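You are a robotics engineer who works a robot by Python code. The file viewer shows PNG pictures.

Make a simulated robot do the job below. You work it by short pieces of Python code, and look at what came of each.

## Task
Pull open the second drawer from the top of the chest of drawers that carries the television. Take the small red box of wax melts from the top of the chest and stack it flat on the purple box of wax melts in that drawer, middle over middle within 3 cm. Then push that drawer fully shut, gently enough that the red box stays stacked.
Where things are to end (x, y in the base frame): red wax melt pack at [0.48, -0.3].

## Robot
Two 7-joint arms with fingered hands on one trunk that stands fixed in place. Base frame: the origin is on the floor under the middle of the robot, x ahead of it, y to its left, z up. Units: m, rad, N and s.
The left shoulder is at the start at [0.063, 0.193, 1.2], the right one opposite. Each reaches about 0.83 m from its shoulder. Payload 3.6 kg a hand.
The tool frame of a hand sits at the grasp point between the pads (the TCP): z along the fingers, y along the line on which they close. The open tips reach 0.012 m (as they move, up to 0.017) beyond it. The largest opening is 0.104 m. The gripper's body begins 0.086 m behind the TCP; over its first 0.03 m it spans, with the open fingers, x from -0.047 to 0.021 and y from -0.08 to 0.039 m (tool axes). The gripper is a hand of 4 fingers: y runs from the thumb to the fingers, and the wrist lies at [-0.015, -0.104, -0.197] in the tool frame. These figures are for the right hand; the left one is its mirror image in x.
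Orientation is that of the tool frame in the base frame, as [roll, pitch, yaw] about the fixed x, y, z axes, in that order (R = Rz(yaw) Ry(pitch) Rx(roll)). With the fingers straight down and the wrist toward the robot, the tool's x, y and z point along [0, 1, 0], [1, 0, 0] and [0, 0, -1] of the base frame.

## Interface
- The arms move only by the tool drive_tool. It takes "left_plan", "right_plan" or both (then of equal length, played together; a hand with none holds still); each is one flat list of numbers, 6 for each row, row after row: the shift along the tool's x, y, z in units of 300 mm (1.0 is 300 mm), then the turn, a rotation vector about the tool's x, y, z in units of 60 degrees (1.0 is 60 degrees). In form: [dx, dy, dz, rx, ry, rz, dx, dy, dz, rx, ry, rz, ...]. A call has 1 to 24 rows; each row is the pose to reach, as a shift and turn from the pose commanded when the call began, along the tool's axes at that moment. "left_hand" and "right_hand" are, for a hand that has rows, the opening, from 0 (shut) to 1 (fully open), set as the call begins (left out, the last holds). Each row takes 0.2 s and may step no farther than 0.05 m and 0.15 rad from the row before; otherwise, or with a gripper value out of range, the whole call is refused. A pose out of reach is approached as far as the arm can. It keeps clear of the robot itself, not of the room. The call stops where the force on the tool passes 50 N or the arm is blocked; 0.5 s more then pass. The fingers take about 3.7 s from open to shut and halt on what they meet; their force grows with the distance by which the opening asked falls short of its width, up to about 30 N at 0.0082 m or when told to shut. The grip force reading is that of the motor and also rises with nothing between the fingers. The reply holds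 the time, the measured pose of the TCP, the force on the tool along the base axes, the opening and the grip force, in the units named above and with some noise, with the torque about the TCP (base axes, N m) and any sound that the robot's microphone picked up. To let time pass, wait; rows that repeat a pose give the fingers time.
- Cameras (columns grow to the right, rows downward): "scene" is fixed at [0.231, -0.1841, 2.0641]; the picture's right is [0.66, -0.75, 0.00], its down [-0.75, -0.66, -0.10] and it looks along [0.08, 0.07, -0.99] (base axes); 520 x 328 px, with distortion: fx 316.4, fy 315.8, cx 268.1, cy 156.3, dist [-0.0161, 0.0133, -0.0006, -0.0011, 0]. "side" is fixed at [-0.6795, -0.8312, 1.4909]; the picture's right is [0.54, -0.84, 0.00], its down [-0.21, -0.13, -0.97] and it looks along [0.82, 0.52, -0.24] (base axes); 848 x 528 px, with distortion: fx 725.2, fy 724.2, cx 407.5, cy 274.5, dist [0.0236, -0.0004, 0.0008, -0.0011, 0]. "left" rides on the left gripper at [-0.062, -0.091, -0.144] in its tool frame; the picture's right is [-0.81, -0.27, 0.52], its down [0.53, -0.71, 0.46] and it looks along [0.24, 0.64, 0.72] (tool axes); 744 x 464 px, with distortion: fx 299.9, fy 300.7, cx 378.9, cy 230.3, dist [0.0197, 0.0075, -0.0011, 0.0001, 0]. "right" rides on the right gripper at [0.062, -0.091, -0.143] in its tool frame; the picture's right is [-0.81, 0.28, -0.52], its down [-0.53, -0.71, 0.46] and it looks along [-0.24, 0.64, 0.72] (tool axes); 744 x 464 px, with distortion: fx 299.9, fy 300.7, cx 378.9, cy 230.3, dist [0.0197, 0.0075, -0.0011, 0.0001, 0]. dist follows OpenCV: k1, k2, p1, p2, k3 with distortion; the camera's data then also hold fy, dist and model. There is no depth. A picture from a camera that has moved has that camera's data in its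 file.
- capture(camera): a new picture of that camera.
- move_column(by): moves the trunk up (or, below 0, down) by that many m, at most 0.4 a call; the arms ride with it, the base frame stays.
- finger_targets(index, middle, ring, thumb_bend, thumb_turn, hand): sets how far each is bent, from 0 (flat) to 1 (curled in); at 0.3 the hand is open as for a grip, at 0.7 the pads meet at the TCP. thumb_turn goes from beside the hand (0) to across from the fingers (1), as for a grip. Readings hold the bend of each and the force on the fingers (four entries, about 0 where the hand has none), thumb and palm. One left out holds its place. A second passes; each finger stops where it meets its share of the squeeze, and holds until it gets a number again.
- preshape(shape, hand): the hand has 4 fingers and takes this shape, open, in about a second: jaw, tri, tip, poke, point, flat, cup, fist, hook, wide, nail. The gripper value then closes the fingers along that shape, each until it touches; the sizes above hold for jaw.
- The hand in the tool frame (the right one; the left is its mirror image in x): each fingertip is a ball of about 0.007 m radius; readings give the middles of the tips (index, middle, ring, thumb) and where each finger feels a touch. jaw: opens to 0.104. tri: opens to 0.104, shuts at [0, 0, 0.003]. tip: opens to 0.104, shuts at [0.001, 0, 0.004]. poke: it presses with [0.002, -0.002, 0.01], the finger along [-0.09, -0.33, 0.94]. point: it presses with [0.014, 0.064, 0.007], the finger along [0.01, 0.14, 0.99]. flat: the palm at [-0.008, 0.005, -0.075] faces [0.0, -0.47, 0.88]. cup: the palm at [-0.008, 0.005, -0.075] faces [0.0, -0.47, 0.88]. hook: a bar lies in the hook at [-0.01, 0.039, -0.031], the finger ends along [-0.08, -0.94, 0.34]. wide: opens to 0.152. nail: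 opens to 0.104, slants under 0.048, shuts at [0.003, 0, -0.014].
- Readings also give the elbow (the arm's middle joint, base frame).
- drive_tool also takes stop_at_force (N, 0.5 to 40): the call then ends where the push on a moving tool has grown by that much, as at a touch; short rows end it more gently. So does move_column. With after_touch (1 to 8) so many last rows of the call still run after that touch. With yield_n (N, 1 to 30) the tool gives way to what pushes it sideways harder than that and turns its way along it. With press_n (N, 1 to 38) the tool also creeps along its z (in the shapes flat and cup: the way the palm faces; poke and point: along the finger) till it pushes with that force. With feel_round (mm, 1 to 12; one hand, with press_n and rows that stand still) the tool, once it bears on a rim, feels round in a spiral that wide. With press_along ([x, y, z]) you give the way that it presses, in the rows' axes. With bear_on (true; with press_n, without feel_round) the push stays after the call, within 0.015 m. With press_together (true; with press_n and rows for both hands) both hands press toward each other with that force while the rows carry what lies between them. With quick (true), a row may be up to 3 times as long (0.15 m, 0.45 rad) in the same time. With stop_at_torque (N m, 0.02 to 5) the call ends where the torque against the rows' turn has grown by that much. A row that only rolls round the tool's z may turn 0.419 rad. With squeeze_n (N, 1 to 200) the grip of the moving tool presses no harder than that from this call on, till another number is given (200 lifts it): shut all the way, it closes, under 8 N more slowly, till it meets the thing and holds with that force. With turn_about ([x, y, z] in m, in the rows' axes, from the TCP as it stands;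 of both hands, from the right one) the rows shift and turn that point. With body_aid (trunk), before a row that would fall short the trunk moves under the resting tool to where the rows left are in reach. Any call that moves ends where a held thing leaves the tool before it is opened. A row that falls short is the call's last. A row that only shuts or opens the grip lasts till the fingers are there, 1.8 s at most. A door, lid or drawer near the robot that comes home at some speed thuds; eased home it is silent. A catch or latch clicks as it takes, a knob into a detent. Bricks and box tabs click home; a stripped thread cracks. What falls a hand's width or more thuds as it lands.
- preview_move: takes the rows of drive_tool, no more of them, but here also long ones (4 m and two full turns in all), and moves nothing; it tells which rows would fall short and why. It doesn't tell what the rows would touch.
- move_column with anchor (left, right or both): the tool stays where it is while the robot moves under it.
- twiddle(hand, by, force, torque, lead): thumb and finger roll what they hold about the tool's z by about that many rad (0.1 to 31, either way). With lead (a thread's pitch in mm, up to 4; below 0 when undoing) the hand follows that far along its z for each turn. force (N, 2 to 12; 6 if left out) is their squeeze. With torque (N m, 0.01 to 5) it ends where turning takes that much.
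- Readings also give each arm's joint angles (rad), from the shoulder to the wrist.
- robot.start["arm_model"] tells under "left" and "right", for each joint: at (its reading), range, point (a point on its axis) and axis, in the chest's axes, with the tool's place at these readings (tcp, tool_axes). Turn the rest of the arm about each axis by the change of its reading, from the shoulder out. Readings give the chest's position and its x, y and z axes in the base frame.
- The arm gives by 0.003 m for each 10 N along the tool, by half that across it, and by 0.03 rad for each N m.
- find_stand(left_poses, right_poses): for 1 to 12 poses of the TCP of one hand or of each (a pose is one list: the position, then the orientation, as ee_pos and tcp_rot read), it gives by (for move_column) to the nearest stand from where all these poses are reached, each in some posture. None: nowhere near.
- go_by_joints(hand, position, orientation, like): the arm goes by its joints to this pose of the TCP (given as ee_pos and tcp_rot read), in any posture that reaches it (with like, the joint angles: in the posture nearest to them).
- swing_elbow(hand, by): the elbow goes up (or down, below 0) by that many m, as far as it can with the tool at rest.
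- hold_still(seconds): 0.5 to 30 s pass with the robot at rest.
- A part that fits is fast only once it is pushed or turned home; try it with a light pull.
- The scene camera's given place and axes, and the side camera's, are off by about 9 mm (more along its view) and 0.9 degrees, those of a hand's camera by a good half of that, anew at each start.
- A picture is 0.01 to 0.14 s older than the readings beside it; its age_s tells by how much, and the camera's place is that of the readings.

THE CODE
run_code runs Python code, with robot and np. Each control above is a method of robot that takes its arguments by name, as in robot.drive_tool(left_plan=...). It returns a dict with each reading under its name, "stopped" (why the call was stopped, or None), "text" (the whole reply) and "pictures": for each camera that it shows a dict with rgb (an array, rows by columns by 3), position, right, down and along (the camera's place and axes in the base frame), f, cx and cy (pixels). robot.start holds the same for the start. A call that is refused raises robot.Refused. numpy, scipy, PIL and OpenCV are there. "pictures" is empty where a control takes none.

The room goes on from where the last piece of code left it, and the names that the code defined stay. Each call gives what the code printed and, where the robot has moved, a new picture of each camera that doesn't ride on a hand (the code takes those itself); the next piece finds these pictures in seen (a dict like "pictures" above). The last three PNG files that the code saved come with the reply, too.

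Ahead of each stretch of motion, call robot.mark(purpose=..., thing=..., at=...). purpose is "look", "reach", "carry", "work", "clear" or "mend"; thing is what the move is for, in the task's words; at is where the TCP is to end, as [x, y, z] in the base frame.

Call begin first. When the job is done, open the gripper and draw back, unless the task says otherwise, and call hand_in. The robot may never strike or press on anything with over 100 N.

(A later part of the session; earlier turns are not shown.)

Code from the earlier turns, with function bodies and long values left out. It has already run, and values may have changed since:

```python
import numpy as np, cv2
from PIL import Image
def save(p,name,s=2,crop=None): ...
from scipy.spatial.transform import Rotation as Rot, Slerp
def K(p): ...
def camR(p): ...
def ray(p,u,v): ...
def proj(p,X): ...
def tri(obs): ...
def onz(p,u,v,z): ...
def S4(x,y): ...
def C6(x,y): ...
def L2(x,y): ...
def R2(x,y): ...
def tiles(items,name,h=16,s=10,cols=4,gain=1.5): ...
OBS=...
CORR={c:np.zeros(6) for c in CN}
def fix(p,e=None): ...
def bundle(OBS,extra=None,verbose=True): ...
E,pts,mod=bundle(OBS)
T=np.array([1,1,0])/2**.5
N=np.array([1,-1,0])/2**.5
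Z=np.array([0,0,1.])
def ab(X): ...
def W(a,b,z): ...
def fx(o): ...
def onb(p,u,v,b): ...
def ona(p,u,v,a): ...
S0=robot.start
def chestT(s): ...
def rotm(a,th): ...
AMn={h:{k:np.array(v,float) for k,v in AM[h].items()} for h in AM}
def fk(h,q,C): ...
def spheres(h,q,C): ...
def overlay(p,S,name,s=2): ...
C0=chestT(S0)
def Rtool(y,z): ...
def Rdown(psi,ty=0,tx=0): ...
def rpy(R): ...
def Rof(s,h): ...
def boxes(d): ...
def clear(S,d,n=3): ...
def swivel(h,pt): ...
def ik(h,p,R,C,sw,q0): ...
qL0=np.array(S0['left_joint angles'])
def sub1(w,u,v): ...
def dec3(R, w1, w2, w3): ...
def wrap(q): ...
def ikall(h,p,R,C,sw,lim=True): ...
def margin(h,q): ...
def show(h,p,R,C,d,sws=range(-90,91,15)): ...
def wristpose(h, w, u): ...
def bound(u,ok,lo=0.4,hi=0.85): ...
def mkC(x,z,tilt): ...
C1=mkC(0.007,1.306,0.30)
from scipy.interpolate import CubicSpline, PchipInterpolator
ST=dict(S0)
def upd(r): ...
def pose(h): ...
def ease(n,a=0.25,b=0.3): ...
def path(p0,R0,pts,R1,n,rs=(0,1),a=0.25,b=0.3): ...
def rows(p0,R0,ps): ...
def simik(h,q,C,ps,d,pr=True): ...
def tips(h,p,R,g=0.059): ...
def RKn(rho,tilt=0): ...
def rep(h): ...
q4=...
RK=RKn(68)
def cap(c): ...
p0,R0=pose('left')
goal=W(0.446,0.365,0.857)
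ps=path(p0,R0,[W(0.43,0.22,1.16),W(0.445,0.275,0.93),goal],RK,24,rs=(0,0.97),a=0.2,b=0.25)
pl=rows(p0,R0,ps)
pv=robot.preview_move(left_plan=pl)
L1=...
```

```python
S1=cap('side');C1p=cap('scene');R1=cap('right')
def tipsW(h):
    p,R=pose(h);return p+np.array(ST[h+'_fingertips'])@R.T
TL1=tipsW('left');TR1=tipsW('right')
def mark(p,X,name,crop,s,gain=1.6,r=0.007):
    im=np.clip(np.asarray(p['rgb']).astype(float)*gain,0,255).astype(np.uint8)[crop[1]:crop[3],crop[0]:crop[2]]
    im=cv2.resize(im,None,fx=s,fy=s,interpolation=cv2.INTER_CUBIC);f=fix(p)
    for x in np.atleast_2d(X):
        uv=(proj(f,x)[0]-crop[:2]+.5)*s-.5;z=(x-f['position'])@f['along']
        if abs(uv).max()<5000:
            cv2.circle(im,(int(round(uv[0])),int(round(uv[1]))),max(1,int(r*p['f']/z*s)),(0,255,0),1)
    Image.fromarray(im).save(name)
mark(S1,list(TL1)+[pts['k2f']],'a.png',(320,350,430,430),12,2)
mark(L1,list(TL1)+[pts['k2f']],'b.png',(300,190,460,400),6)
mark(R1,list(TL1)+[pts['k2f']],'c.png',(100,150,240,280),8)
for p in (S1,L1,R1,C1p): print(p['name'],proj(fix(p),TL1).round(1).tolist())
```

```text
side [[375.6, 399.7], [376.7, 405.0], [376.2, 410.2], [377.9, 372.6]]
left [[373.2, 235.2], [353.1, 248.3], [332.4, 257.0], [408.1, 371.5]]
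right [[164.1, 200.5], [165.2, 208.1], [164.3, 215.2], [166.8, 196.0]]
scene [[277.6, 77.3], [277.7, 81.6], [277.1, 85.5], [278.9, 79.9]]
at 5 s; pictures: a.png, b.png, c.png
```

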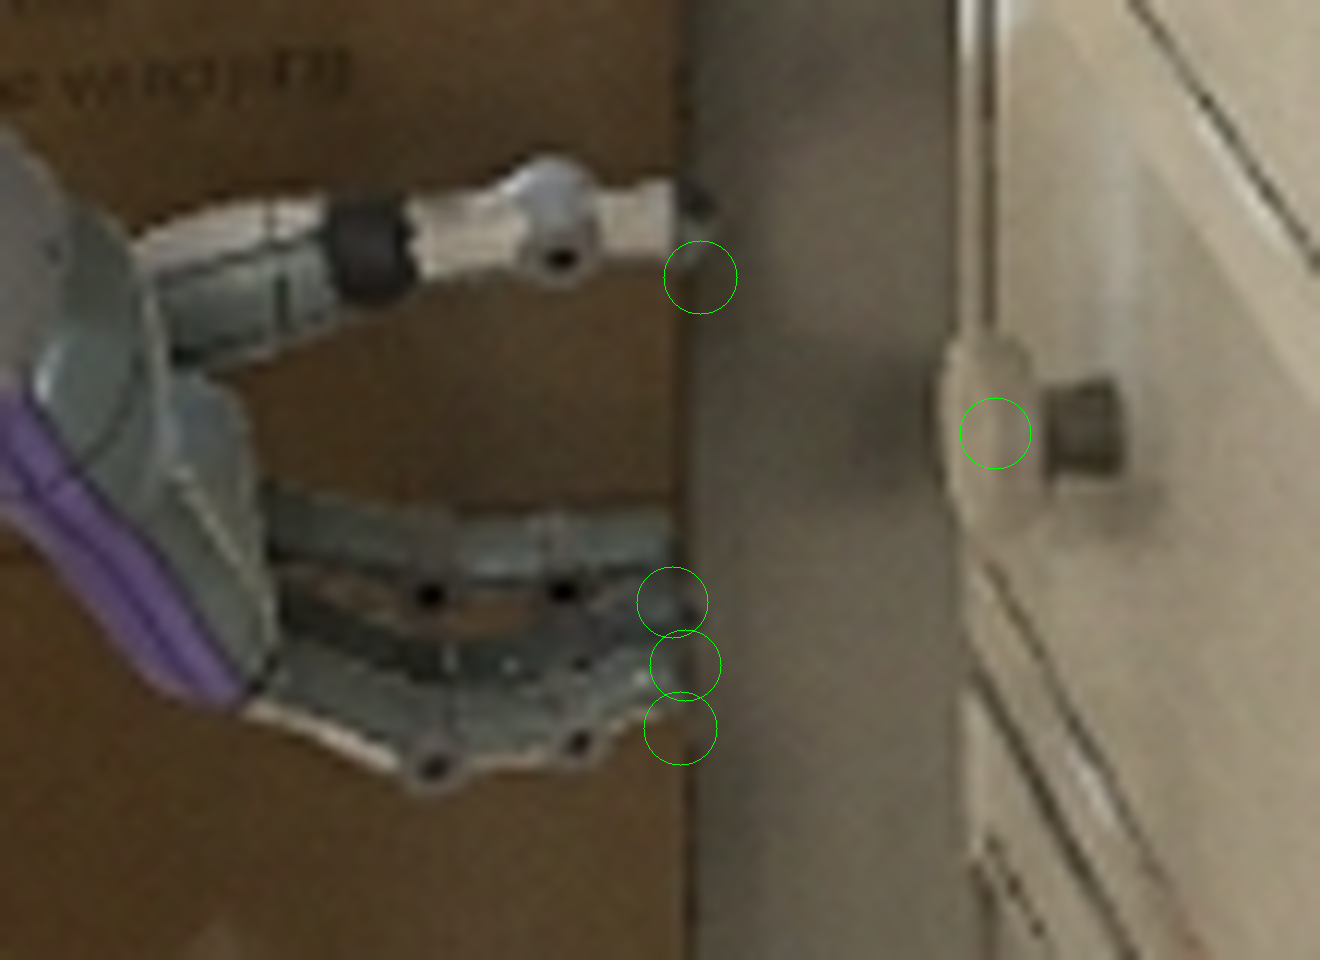

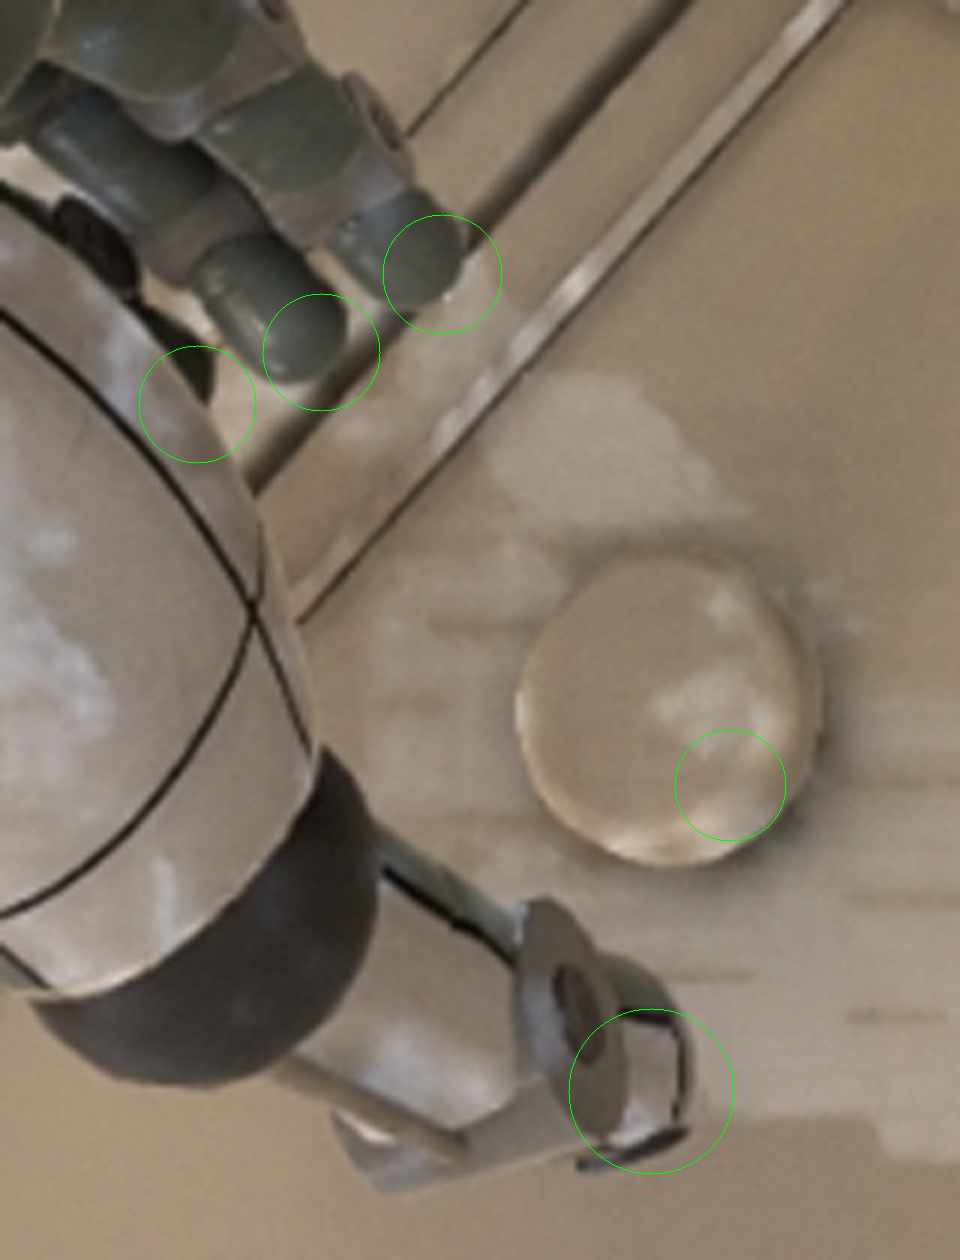

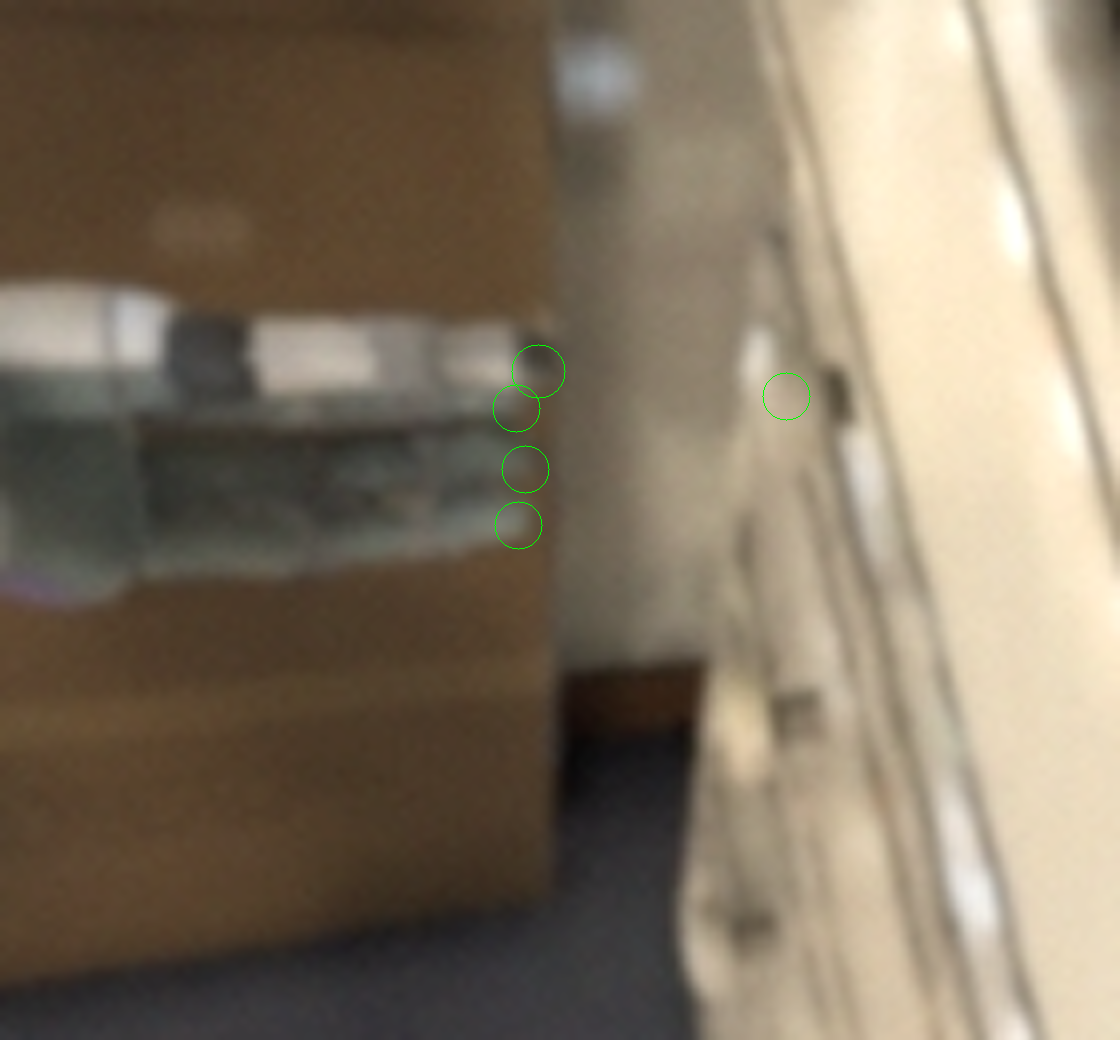

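```python
KN=[(S1,TL1[3],376.4,367.7,.6),(S1,TL1[0],374.1,394.9,1),(S1,TL1[2],374.3,405.8,1),(L1,TL1[0],367.6,231.2,1.5),(L1,TL1[1],348.1,243.7,1.5),(L1,TL1[3],401.7,368.7,3),(R1,TL1[3],165,193.3,1),
    (R1,TR1[0],398.5,210,2),(R1,TR1[1],418.5,223.5,2)]
OBS['k2f']+= [(L1,410.9,307.9)]; OBS['k5f']+=[(L1,232.8,123.3)]
def extra(E,pts):
    r=[]
    for p,X,u,v,s in KN: r+=list((proj(fix(p,E[p['name']]),X)[0]-[u,v])/s)
    return r
E,pts,mod=bundle(OBS,extra);CORR.update(E)
print(np.round(extra(E,pts),1))
for k in ('k2f','k2n','k1n','d1f'): print(k,ab(pts[k]))
mark(R1,list(TR1),'a.png',(300,170,460,440),5)
mark(S1,list(TL1)+[pts['k2f']],'b.png',(320,350,430,430),12,2)
fS=fix(S1)
for uv in [(940,435),(1045,435),(1125,430),(1085,380),(1110,475),(985,338),(1000,530)]: print(uv,ab(ona(fS,320+(uv[0]+.5)/12-.5,350+(uv[1]+.5)/12-.5,ab(pts['k2f'])[0])))
```

```text
k1f side [ 0.4 -0.2]; k1f scene [-0.2  0.4]; k1f left [-0.7  0.3]; k1f right [0.1 0.1]; k1n side [-0.2  0.4]; k1n right [0.4 0.4]; k2f side [ 0.5 -0.4]; k2f left [ 0.5 -0.1]; k2f left [0.1 0.1]; k2n side [-0.2  0.1]; k3f side [ 0.1 -0.2]; k3f left [-0.2  0.3]; redA side [ 0.  -0.1]; redA scene [-0.3  1.1]; redA right [-0.1 -0.3]; redB side [-0.1  0. ]; redB right [0. 0.]; redB0 side [-0.4  0.2]; redB0 right [ 0.3 -0.1]; dvdA side [-0.7 -0.2]; dvdA scene [ 0.1 -0.4]; dvdA right [-0.2  2.2]; dvdA left [-0.5 -0.8]; dvdB side [ 0.8 -1.2]; dvdB right [-0.5  0.2]; dvdC side [0.1 0.3]; dvdC scene [-0.2 -0.2]; tvA scene [ 0.2 -0.1]; tvA right [ 0.  -0.6]; tvA left [0.4 0.2]; tvB side [-0.1  0.3]; tvB scene [ 0.2 -0. ]; led side [-0.  0.]; led scene [0. 0.]; d1f left [0.1 0.5]; d1f right [ 0.3 -0.3]; k3n right [-0.1 -0.4]; k4n right [-0.  -0.3]; k5n right [-0.5  0.1]; k5n left [-0.1 -0.6]; k4f left [0.7 0.4]; k5f left [ 0.1 -0.1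]; k5f right [-0.1 -0.2]; k5f scene [ 0.3 -0.4]; k5f left [-0.3 -0.6]; 
model [ 0.3288 -0.2812  0.7844  0.4118  0.0309  1.0607  0.8449  0.6302  0.4166  0.2034] 44.94117956591561 sd [0.0015 0.0014 0.0031 0.0013 0.0013 0.0013 0.001  0.0018 0.0031 0.0048]
scene [-0.0007  0.0084 -0.0132 -0.0068  0.0077  0.0086]
side [-0.0035  0.0006 -0.0026  0.0037  0.0055  0.0017]
left [ 0.0027  0.0007  0.003   0.0042 -0.0038 -0.011 ]
right [-0.003   0.0043  0.0116 -0.0003 -0.0062 -0.0012]
redA [ 0.3398 -0.4247  1.2258]
redB [ 0.2764 -0.3204  1.2258]
redB0 [ 0.2763 -0.3204  1.2021]
dvdA [ 0.4947 -0.1359  1.2178]
dvdB [ 0.3508 -0.2829  1.2175]
dvdC [ 0.4505 -0.381   1.2178]
tvA [ 0.6479 -0.1779  1.2093]
tvB [ 0.4869 -0.3999  1.2103]
led [ 0.4785 -0.4696  1.2734]
d1f [0.7152 0.1119 1.1628]
k1n [ 0.3069 -0.2593  1.0607]
k1f [0.5984 0.0315 1.0607]
k2n [ 0.3288 -0.2812  0.8449]
k2f [0.6203 0.0096 0.8449]
k3n [ 0.3288 -0.2812  0.6302]
k3f [0.6203 0.0096 0.6302]
k4n [ 0.3288 -0.2812  0.4166]
k4f [0.6203 0.0096 0.4166]
k5n [ 0.3288 -0.2812  0.2034]
k5f [0.6203 0.0096 0.2034]
[-0.1  0.7 -0.1  0.2  0.3 -0.3  0.5  0.2  0.1  0.7 -0.1 -0.3 -0.3  0.6 -0.  -0.5 -0.1 -0.5]
k2f [0.4454 0.4318 0.8449]
k2n [0.0336 0.4314 0.8449]
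k1n [0.0337 0.4004 1.0607]
d1f [0.5849 0.4266 1.1628]
(940, 435) [0.4454 0.4207 0.8451]
(1045, 435) [0.4454 0.4412 0.8432]
(1125, 430) [0.4454 0.4568 0.8428]
(1085, 380) [0.4454 0.449  0.8538]
(1110, 475) [0.4454 0.4539 0.8339]
(985, 338) [0.4454 0.4295 0.8641]
(1000, 530) [0.4454 0.4323 0.8246]
at 5 s; pictures: a.png, b.png
```

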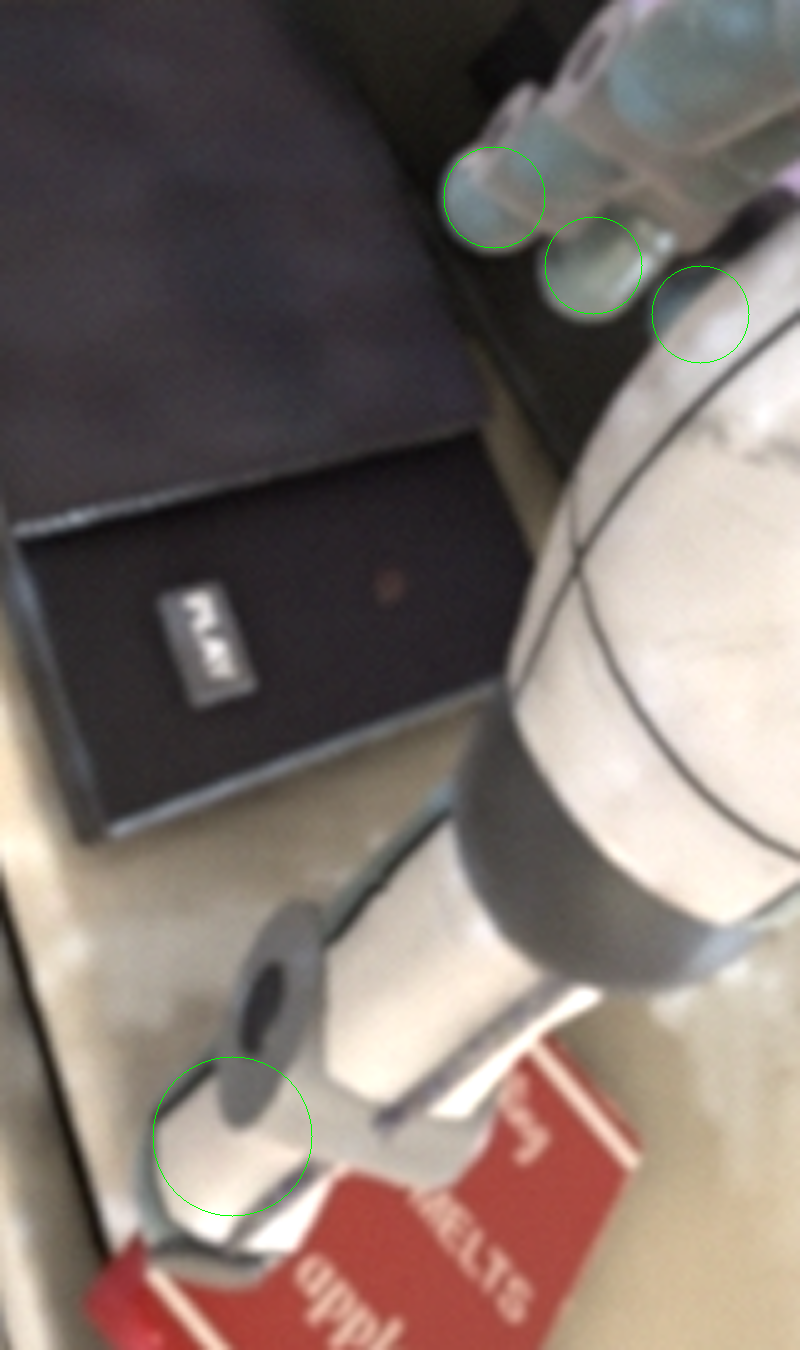

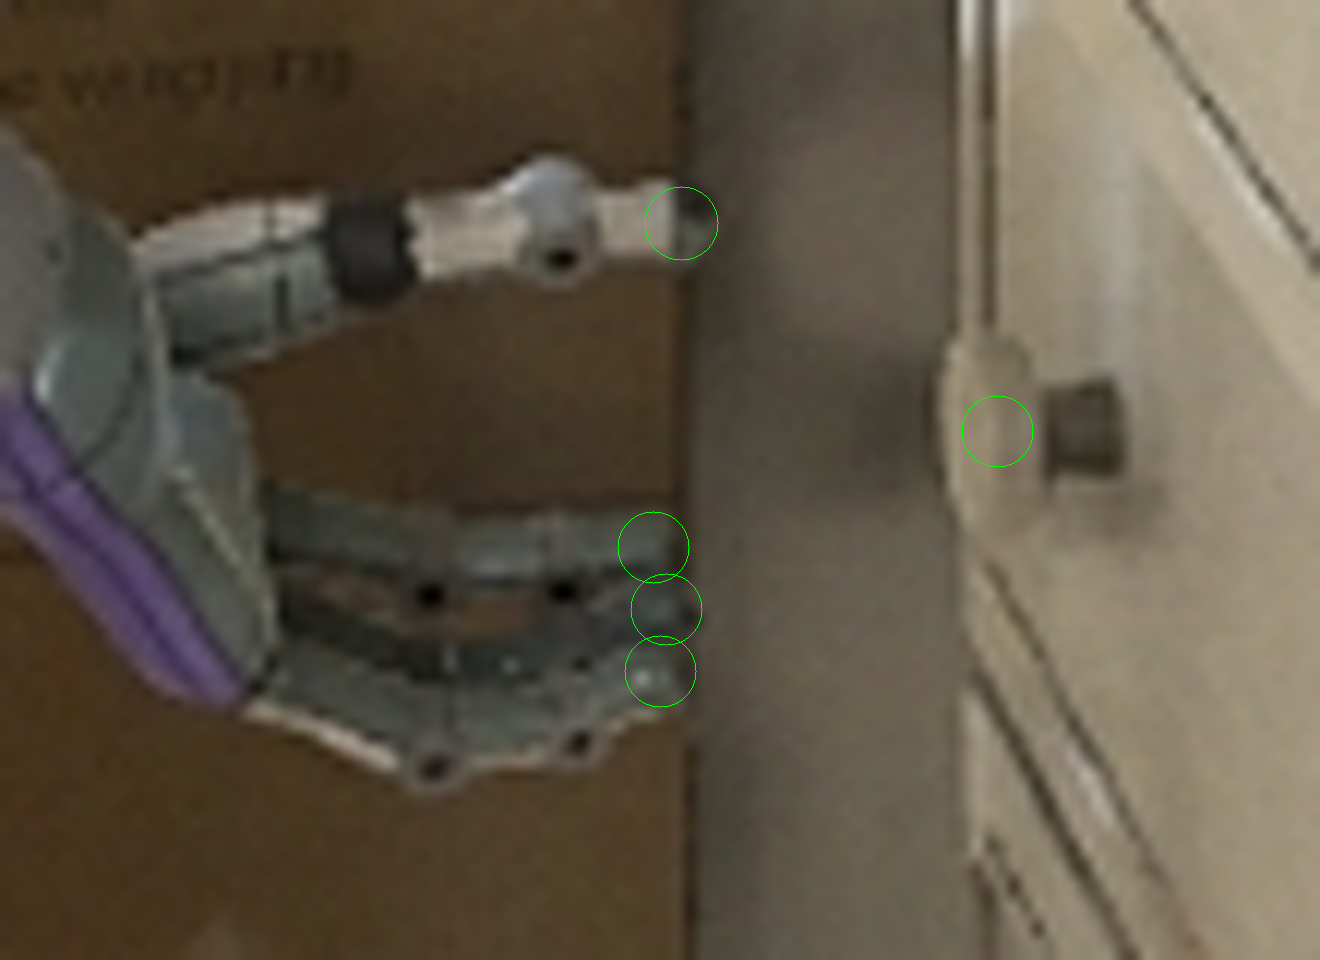

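```python
def line(p0,R0,p1,R1,n,a=0.3,b=0.4):
    rv=Rot.from_matrix(R0.T@R1).as_rotvec()
    return [(p0+(p1-p0)*u,R0@Rot.from_rotvec(rv*u).as_matrix()) for u in ease(n,a,b)]
p0,R0=pose('left')
gk=W(0.447,0.439,0.8455)
robot.mark(purpose='reach',thing='knob of the second drawer from the top',at=[float(x) for x in gk])
r=upd(robot.drive_tool(left_plan=rows(p0,R0,line(p0,R0,gk,RK,6)),left_hand=0.62));rep('left')
if r['stopped'] is None and np.linalg.norm(r['left_contact_force'])<6:
    r=upd(robot.drive_tool(left_plan=[0.]*6,left_hand=0.0));rep('left');print(r['text'])
L2p=cap('left');save(L2p,'left.png');mark(cap('side'),tipsW('left'),'a.png',(320,350,430,430),10,2)
```

```text
rows 6 max step 0.019 0.001
left stopped None t 7.0 ab [0.4463 0.4396 0.8445] F(a,b,z) [ 0.1 -0.3  0.3] tq [0.01, -0.01, 0.0] gap 0.0663 grip 0.0
  q [0.778, 0.176, -0.494, 1.522, 0.346, -0.757, 2.632] sw -62 chest [0.0451, -0.0001, 1.2074] tilt 0.442 ff [0.0, 0.0, 0.0, 0.0, 0.1, 0.0] tips [[-0.0058, 0.0398, 0.0037], [0.0112, 0.0392, 0.0043], [0.0272, 0.0397, -0.0001], [-0.0006, -0.0405, 0.0021]]
left stopped None t 9.3 ab [0.4448 0.4431 0.8489] F(a,b,z) [-0.9  8.8  2.7] tq [-0.02, 0.05, -0.06] gap 0.0233 grip 30.1
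  q [0.785, 0.171, -0.496, 1.517, 0.346, -0.754, 2.634] sw -62 chest [0.0446, -0.0017, 1.208] tilt 0.443 ff [16.7, 6.7, 0.0, 0.0, 24.3, 0.0] tips [[-0.0087, 0.0185, 0.0027], [0.0106, 0.016, 0.0032], [0.0275, 0.0148, 0.0002], [-0.0003, -0.0156, 0.0009]]
t: 9.3
left_ee_pos: [0.6279, 0.0012, 0.8489]
left_tcp_rot: [-1.563, 0.385, -2.359]
left_contact_force: [5.6, -6.9, 2.7]
left_mean force: [1.19, -1.21, 0.23]
left_wrist_torque: [-0.02, 0.05, -0.06]
left_finger_gap: 0.0233
left_grasp_force: 30.1
left_shape: jaw
left_bend: [0.62, 0.65, 0.65, 0.61, 1.0]
left_finger forces: [16.7, 6.7, 0.0, 0.0, 24.3, 0.0]
left_fingertips: [[-0.0087, 0.0185, 0.0027], [0.0106, 0.016, 0.0032], [0.0275, 0.0148, 0.0002], [-0.0003, -0.0156, 0.0009]]
left_touch: [[-0.0083, 0.0238, -0.0076], [0.0081, 0.0148, 0.0026], -, [0.0, -0.0152, -0.0086]]
left_joint angles: [0.785, 0.171, -0.496, 1.517, 0.346, -0.754, 2.634]
left_elbow: [0.1911, 0.234, 0.9156]
right_ee_pos: [0.3322, -0.2586, 1.3949]
right_tcp_rot: [-3.14, 0.002, 1.571]
right_contact_force: [-0.3, -0.1, -0.1]
right_mean force: [-0.06, -0.13, -0.07]
right_wrist_torque: [-0.04, 0.01, -0.02]
right_finger_gap: 0.1038
right_grasp_force: 0.0
right_shape: jaw
right_bend: [0.3, 0.3, 0.3, 0.3, 0.97]
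right_finger forces: [0.1, 0.1, 0.0, 0.0, 0.0, 0.0]
right_fingertips: [[0.0061, 0.0586, 0.0032], [-0.0116, 0.0593, 0.0038], [-0.0278, 0.059, -0.0003], [0.0001, -0.0592, 0.0019]]
right_joint angles: [0.665, 2.314, 0.684, 1.733, -0.894, 1.576, -2.571]
right_elbow: [0.0371, -0.4099, 1.4272]
left joints allow a turn about the tool's z of: [1.047, -1.92]
trunk travel left (down, up): [-0.431, 0.105]
chest position: [0.0446, -0.0017, 1.208]
chest axes: [[0.9037, 0.0003, -0.4283], [0.0, 1.0, 0.0006], [0.4283, -0.0006, 0.9037]]
at 9 s; pictures: scene, side, left.png, a.png
```

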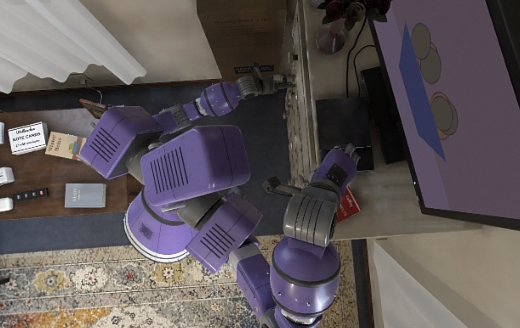

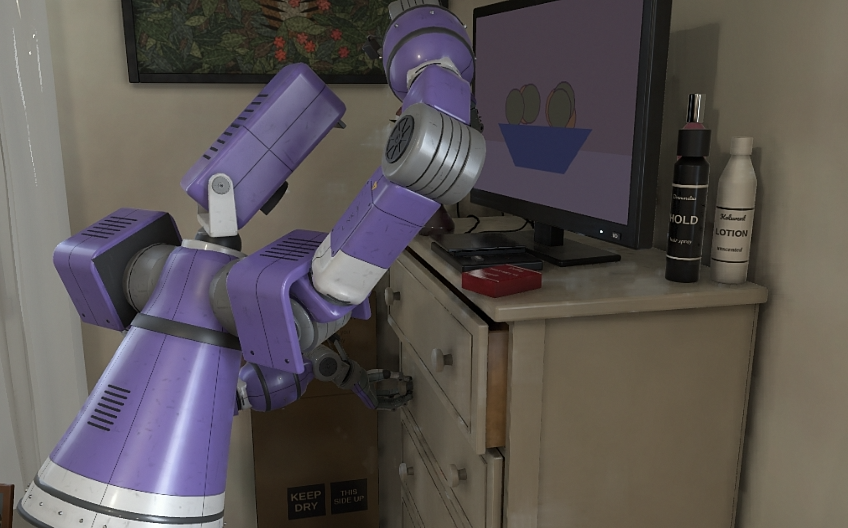

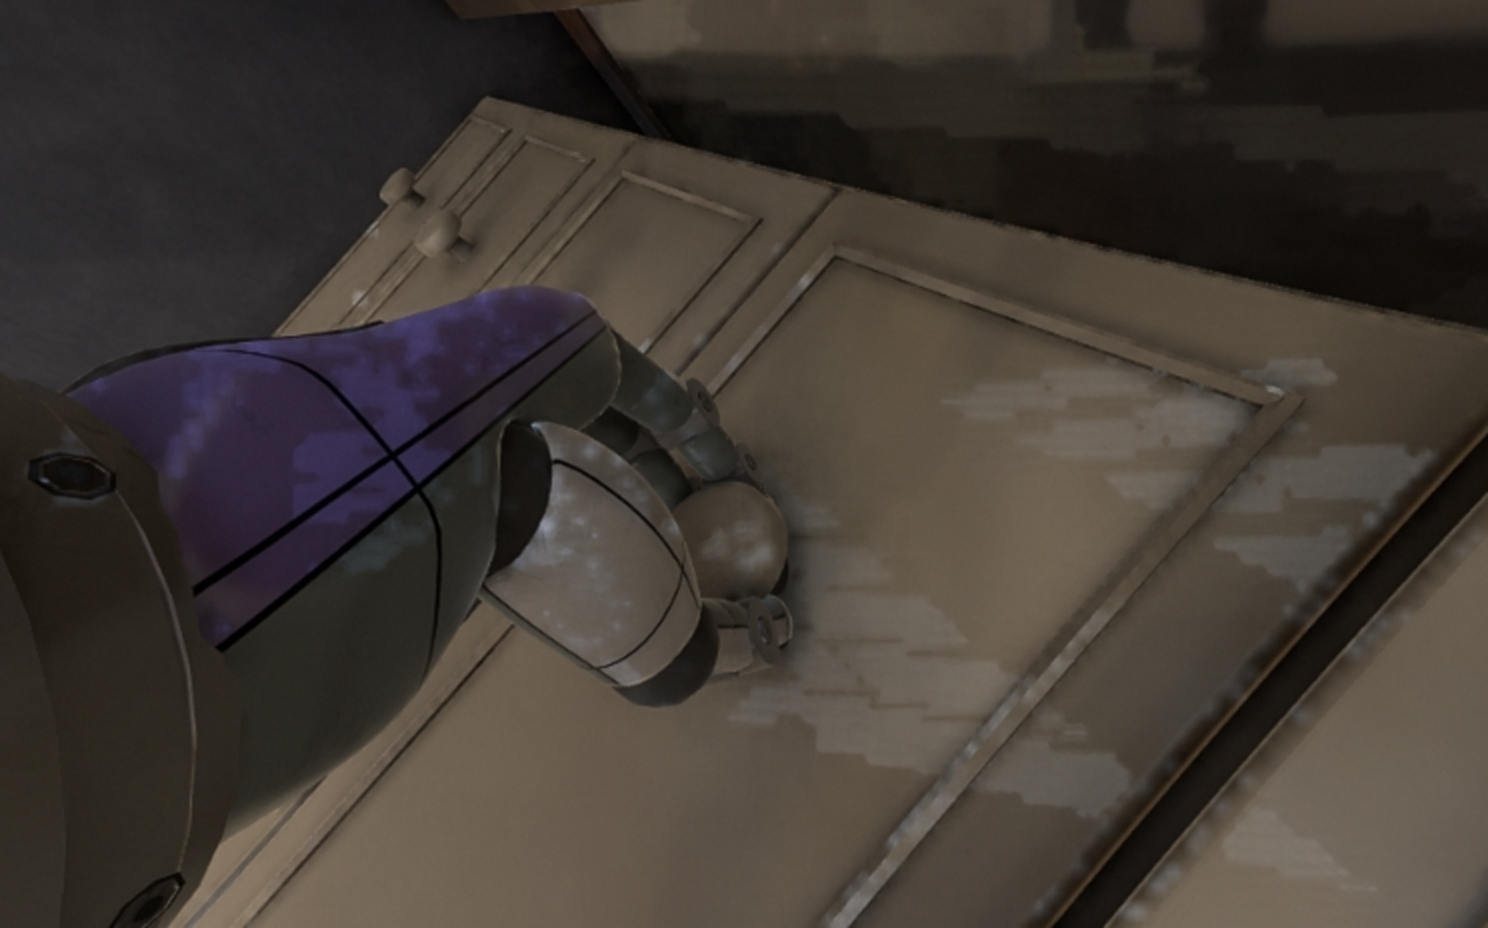

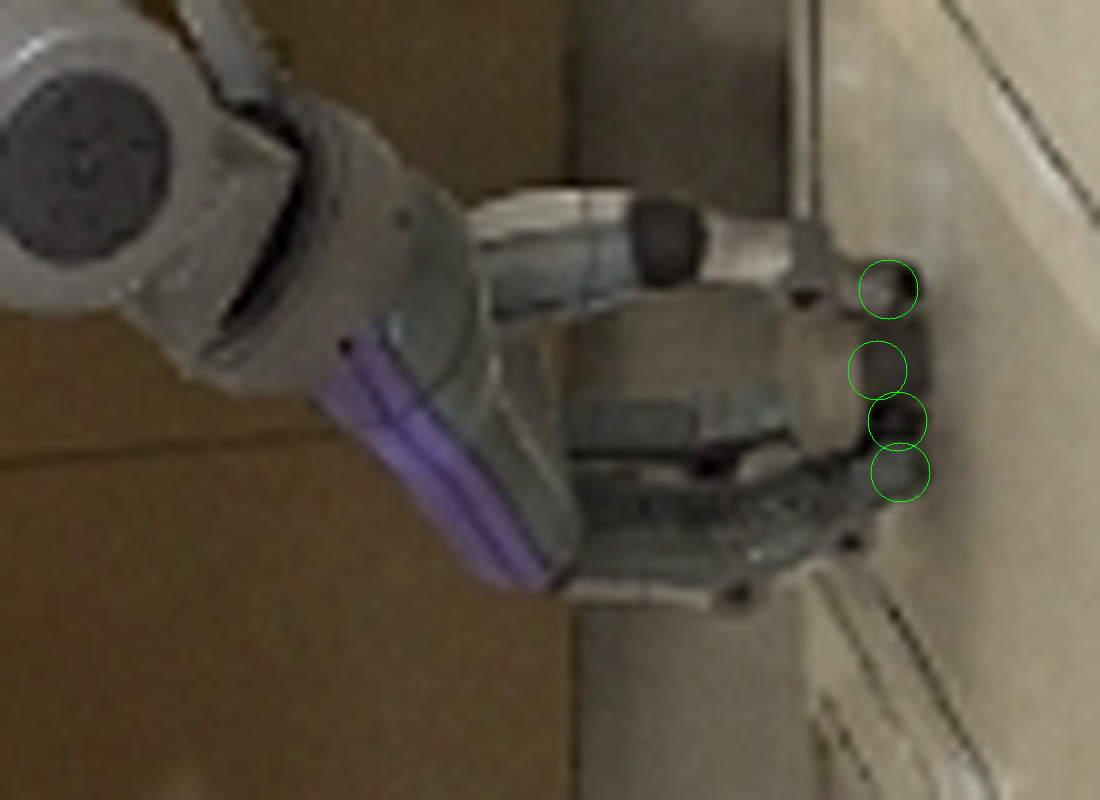

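```python
pg,_=pose('left'); b_grip=ab(pg)[1]
pl=rows(pg,RK,line(pg,RK,pg-0.23*N,RK,16,0.35,0.25))
pv=robot.preview_move(left_plan=rows(pg,RK,line(pg,RK,pg-0.31*N,RK,16,0.35,0.25)));print(pv['text'])
robot.mark(purpose='work',thing='second drawer from the top: pull it open',at=[float(x) for x in pg-0.30*N])
r=upd(robot.drive_tool(left_plan=pl));rep('left');print([l for l in r['text'].split('\n') if 'sound' in l or 'heard' in l])
R2p=cap('right');save(R2p,'right.png');C2p=cap('scene');save(C2p,'scene.png',5,(180,0,400,260))
```

```text
rows 16 max step 0.0205 0
rows 16 max step 0.0276 0
every row is in reach
left fingertips at the last pose, as now bent (base frame): [[0.42, 0.234, 0.83], [0.407, 0.22, 0.826], [0.394, 0.212, 0.821], [0.404, 0.221, 0.859]]
left stopped None t 12.8 ab [0.4448 0.2143 0.8486] F(a,b,z) [-5.7  8.8  4.6] tq [0.04, 0.01, -0.13] gap 0.0217 grip 29.9
  q [0.162, 0.646, -0.185, 2.082, 0.658, -0.635, 2.538] sw -53 chest [0.0443, -0.002, 1.2079] tilt 0.442 ff [20.5, 11.1, 0.0, 0.0, 27.3, 0.1] tips [[-0.0081, 0.0187, 0.003], [0.0128, 0.0137, 0.0019], [0.0268, 0.0135, -0.0005], [-0.0009, -0.0147, 0.0017]]
[]
at 13 s; pictures: scene, side, right.png, scene.png
```

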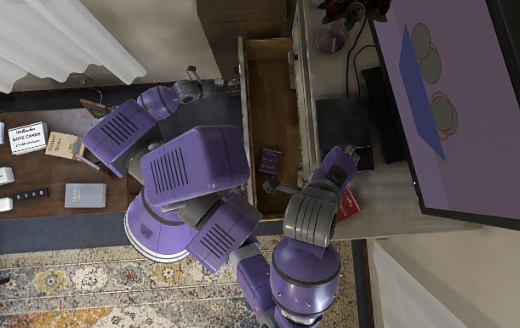

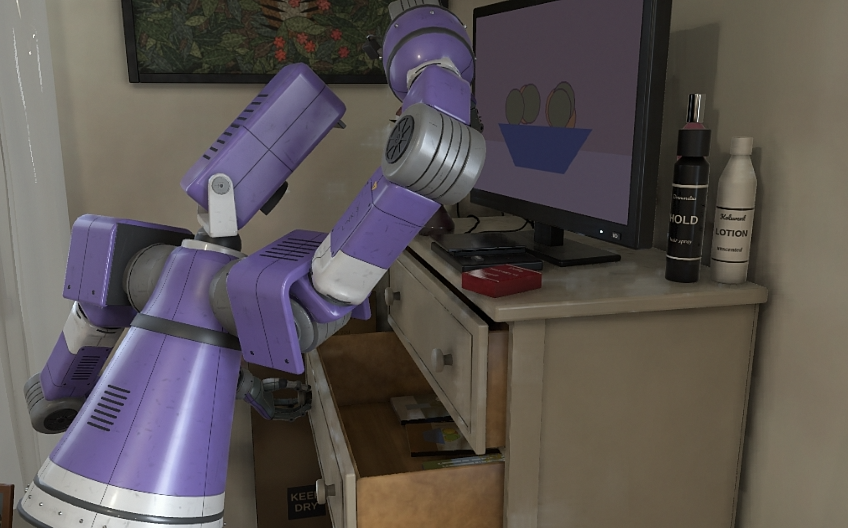

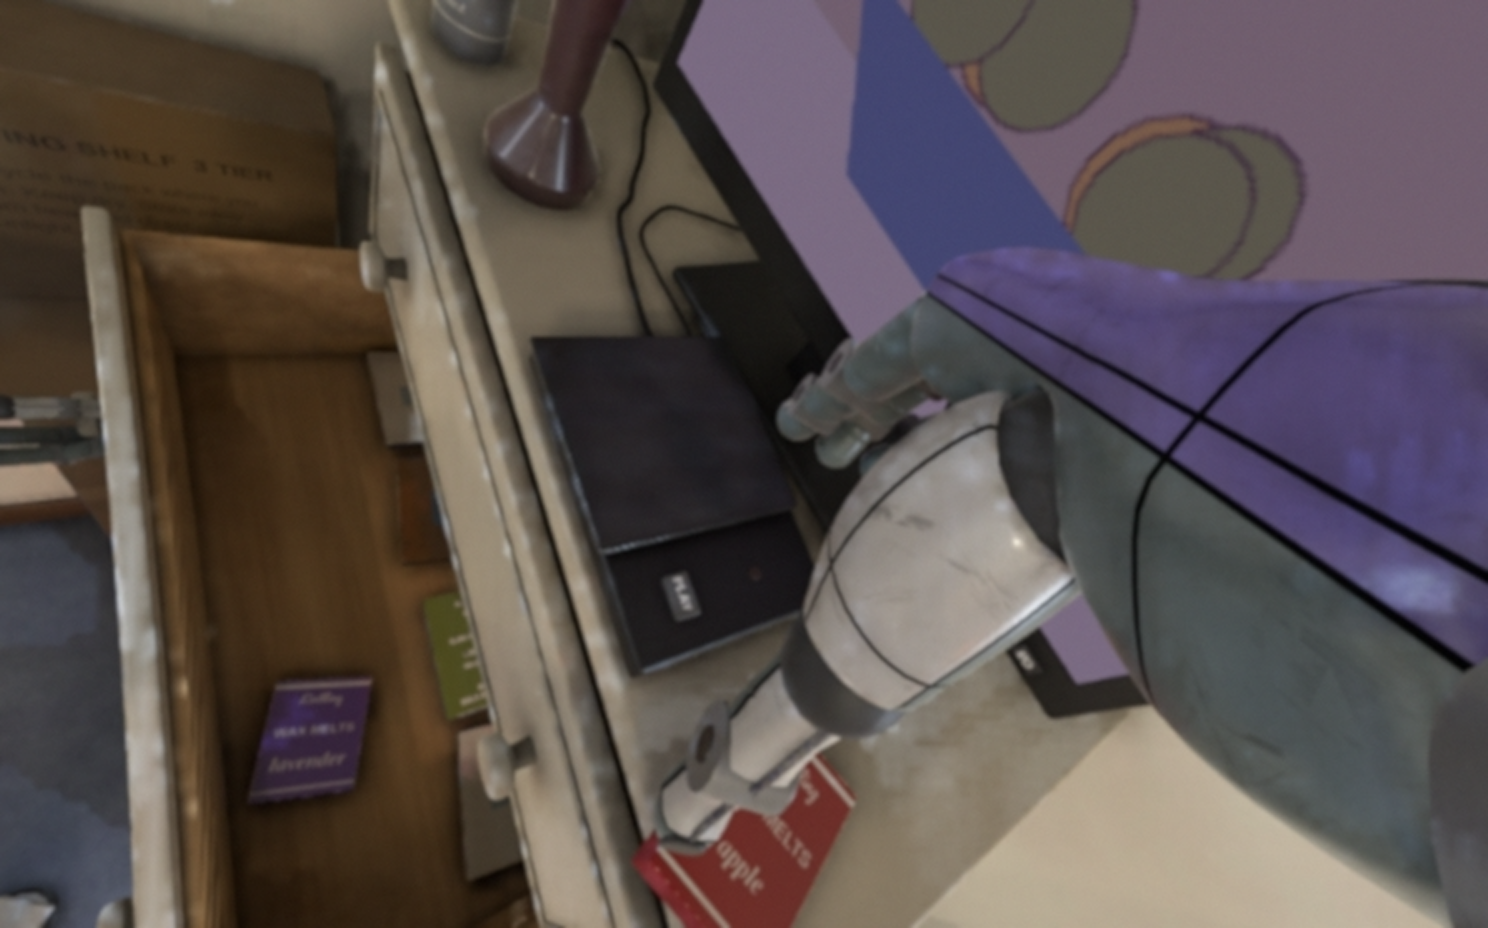

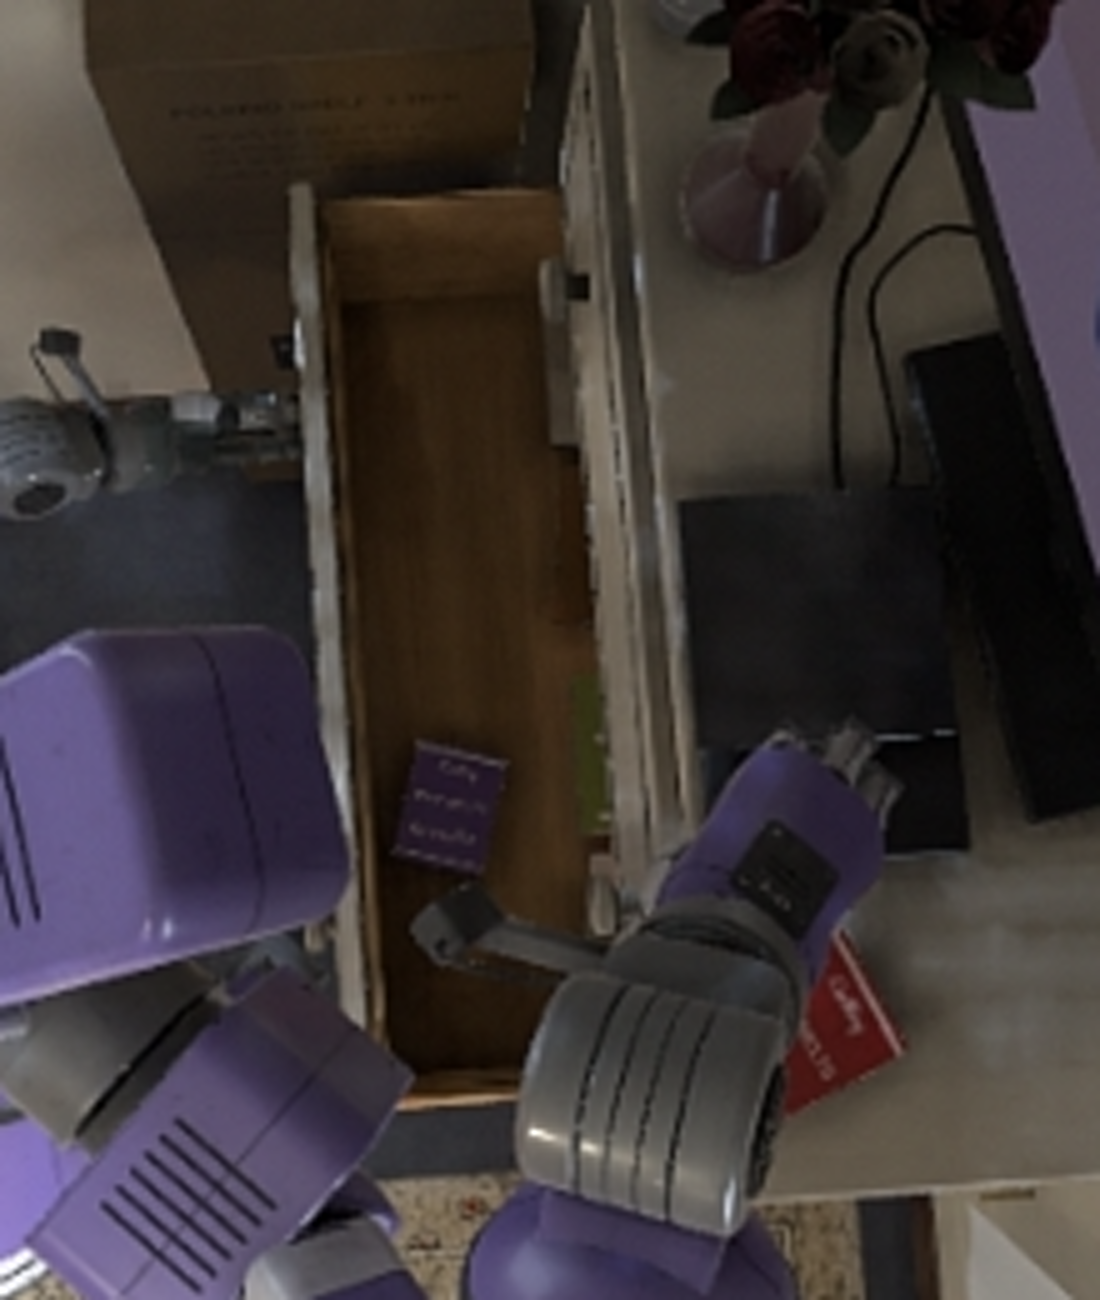

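```python
p0,_=pose('left')
r=upd(robot.drive_tool(left_plan=rows(p0,RK,line(p0,RK,p0-0.075*N,RK,8,0,0.2)),stop_at_force=9));rep('left');print(r['text'][:300])
D=b_grip-ab(pose('left')[0])[1];print('open',D)
R3p=cap('right');C3p=cap('scene');S3p=cap('side');save(R3p,'right.png',5,(0,280,220,464));save(C3p,'scene.png',8,(215,110,335,230))
```

```text
rows 8 max step 0.0103 0
left stopped stopped in row 8 (left hand): the force on the tool changed by as much as was asked; the commanded pose now lies on the row's line, as far along as the tool got t 16.5 ab [0.4455 0.1456 0.8479] F(a,b,z) [0.2 5.3 1. ] tq [0.12, 0.07, -0.04] gap 0.0224 grip 29.6
  q [-0.094, 0.831, -0.054, 2.143, 0.792, -0.445, 2.508] sw -46 chest [0.0448, -0.0019, 1.2077] tilt 0.443 ff [21.8, 7.1, 0.0, 0.1, 25.7, 0.0] tips [[-0.0074, 0.0191, 0.0032], [0.0121, 0.0154, 0.0021], [0.0268, 0.0135, -0.0005], [0.0002, -0.0137, 0.0009]]
t: 16.5
left_ee_pos: [0.418, 0.2121, 0.8479]
left_tcp_rot: [-1.567, 0.391, -2.367]
left_contact_force: [3.9, -3.6, 1.0]
left_wrist_torque: [0.12, 0.07, -0.04]
left_finger_gap: 0.0224
left_grasp_force: 29.6
left_shape: jaw
left_bend: [0.62, 0.65, 0.65, 0.62, 1.0]
left_finger forces: [21.8, 7.1, 0.0, 
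open 0.2975505335232992
at 16 s; pictures: scene, side, right.png, scene.png
```

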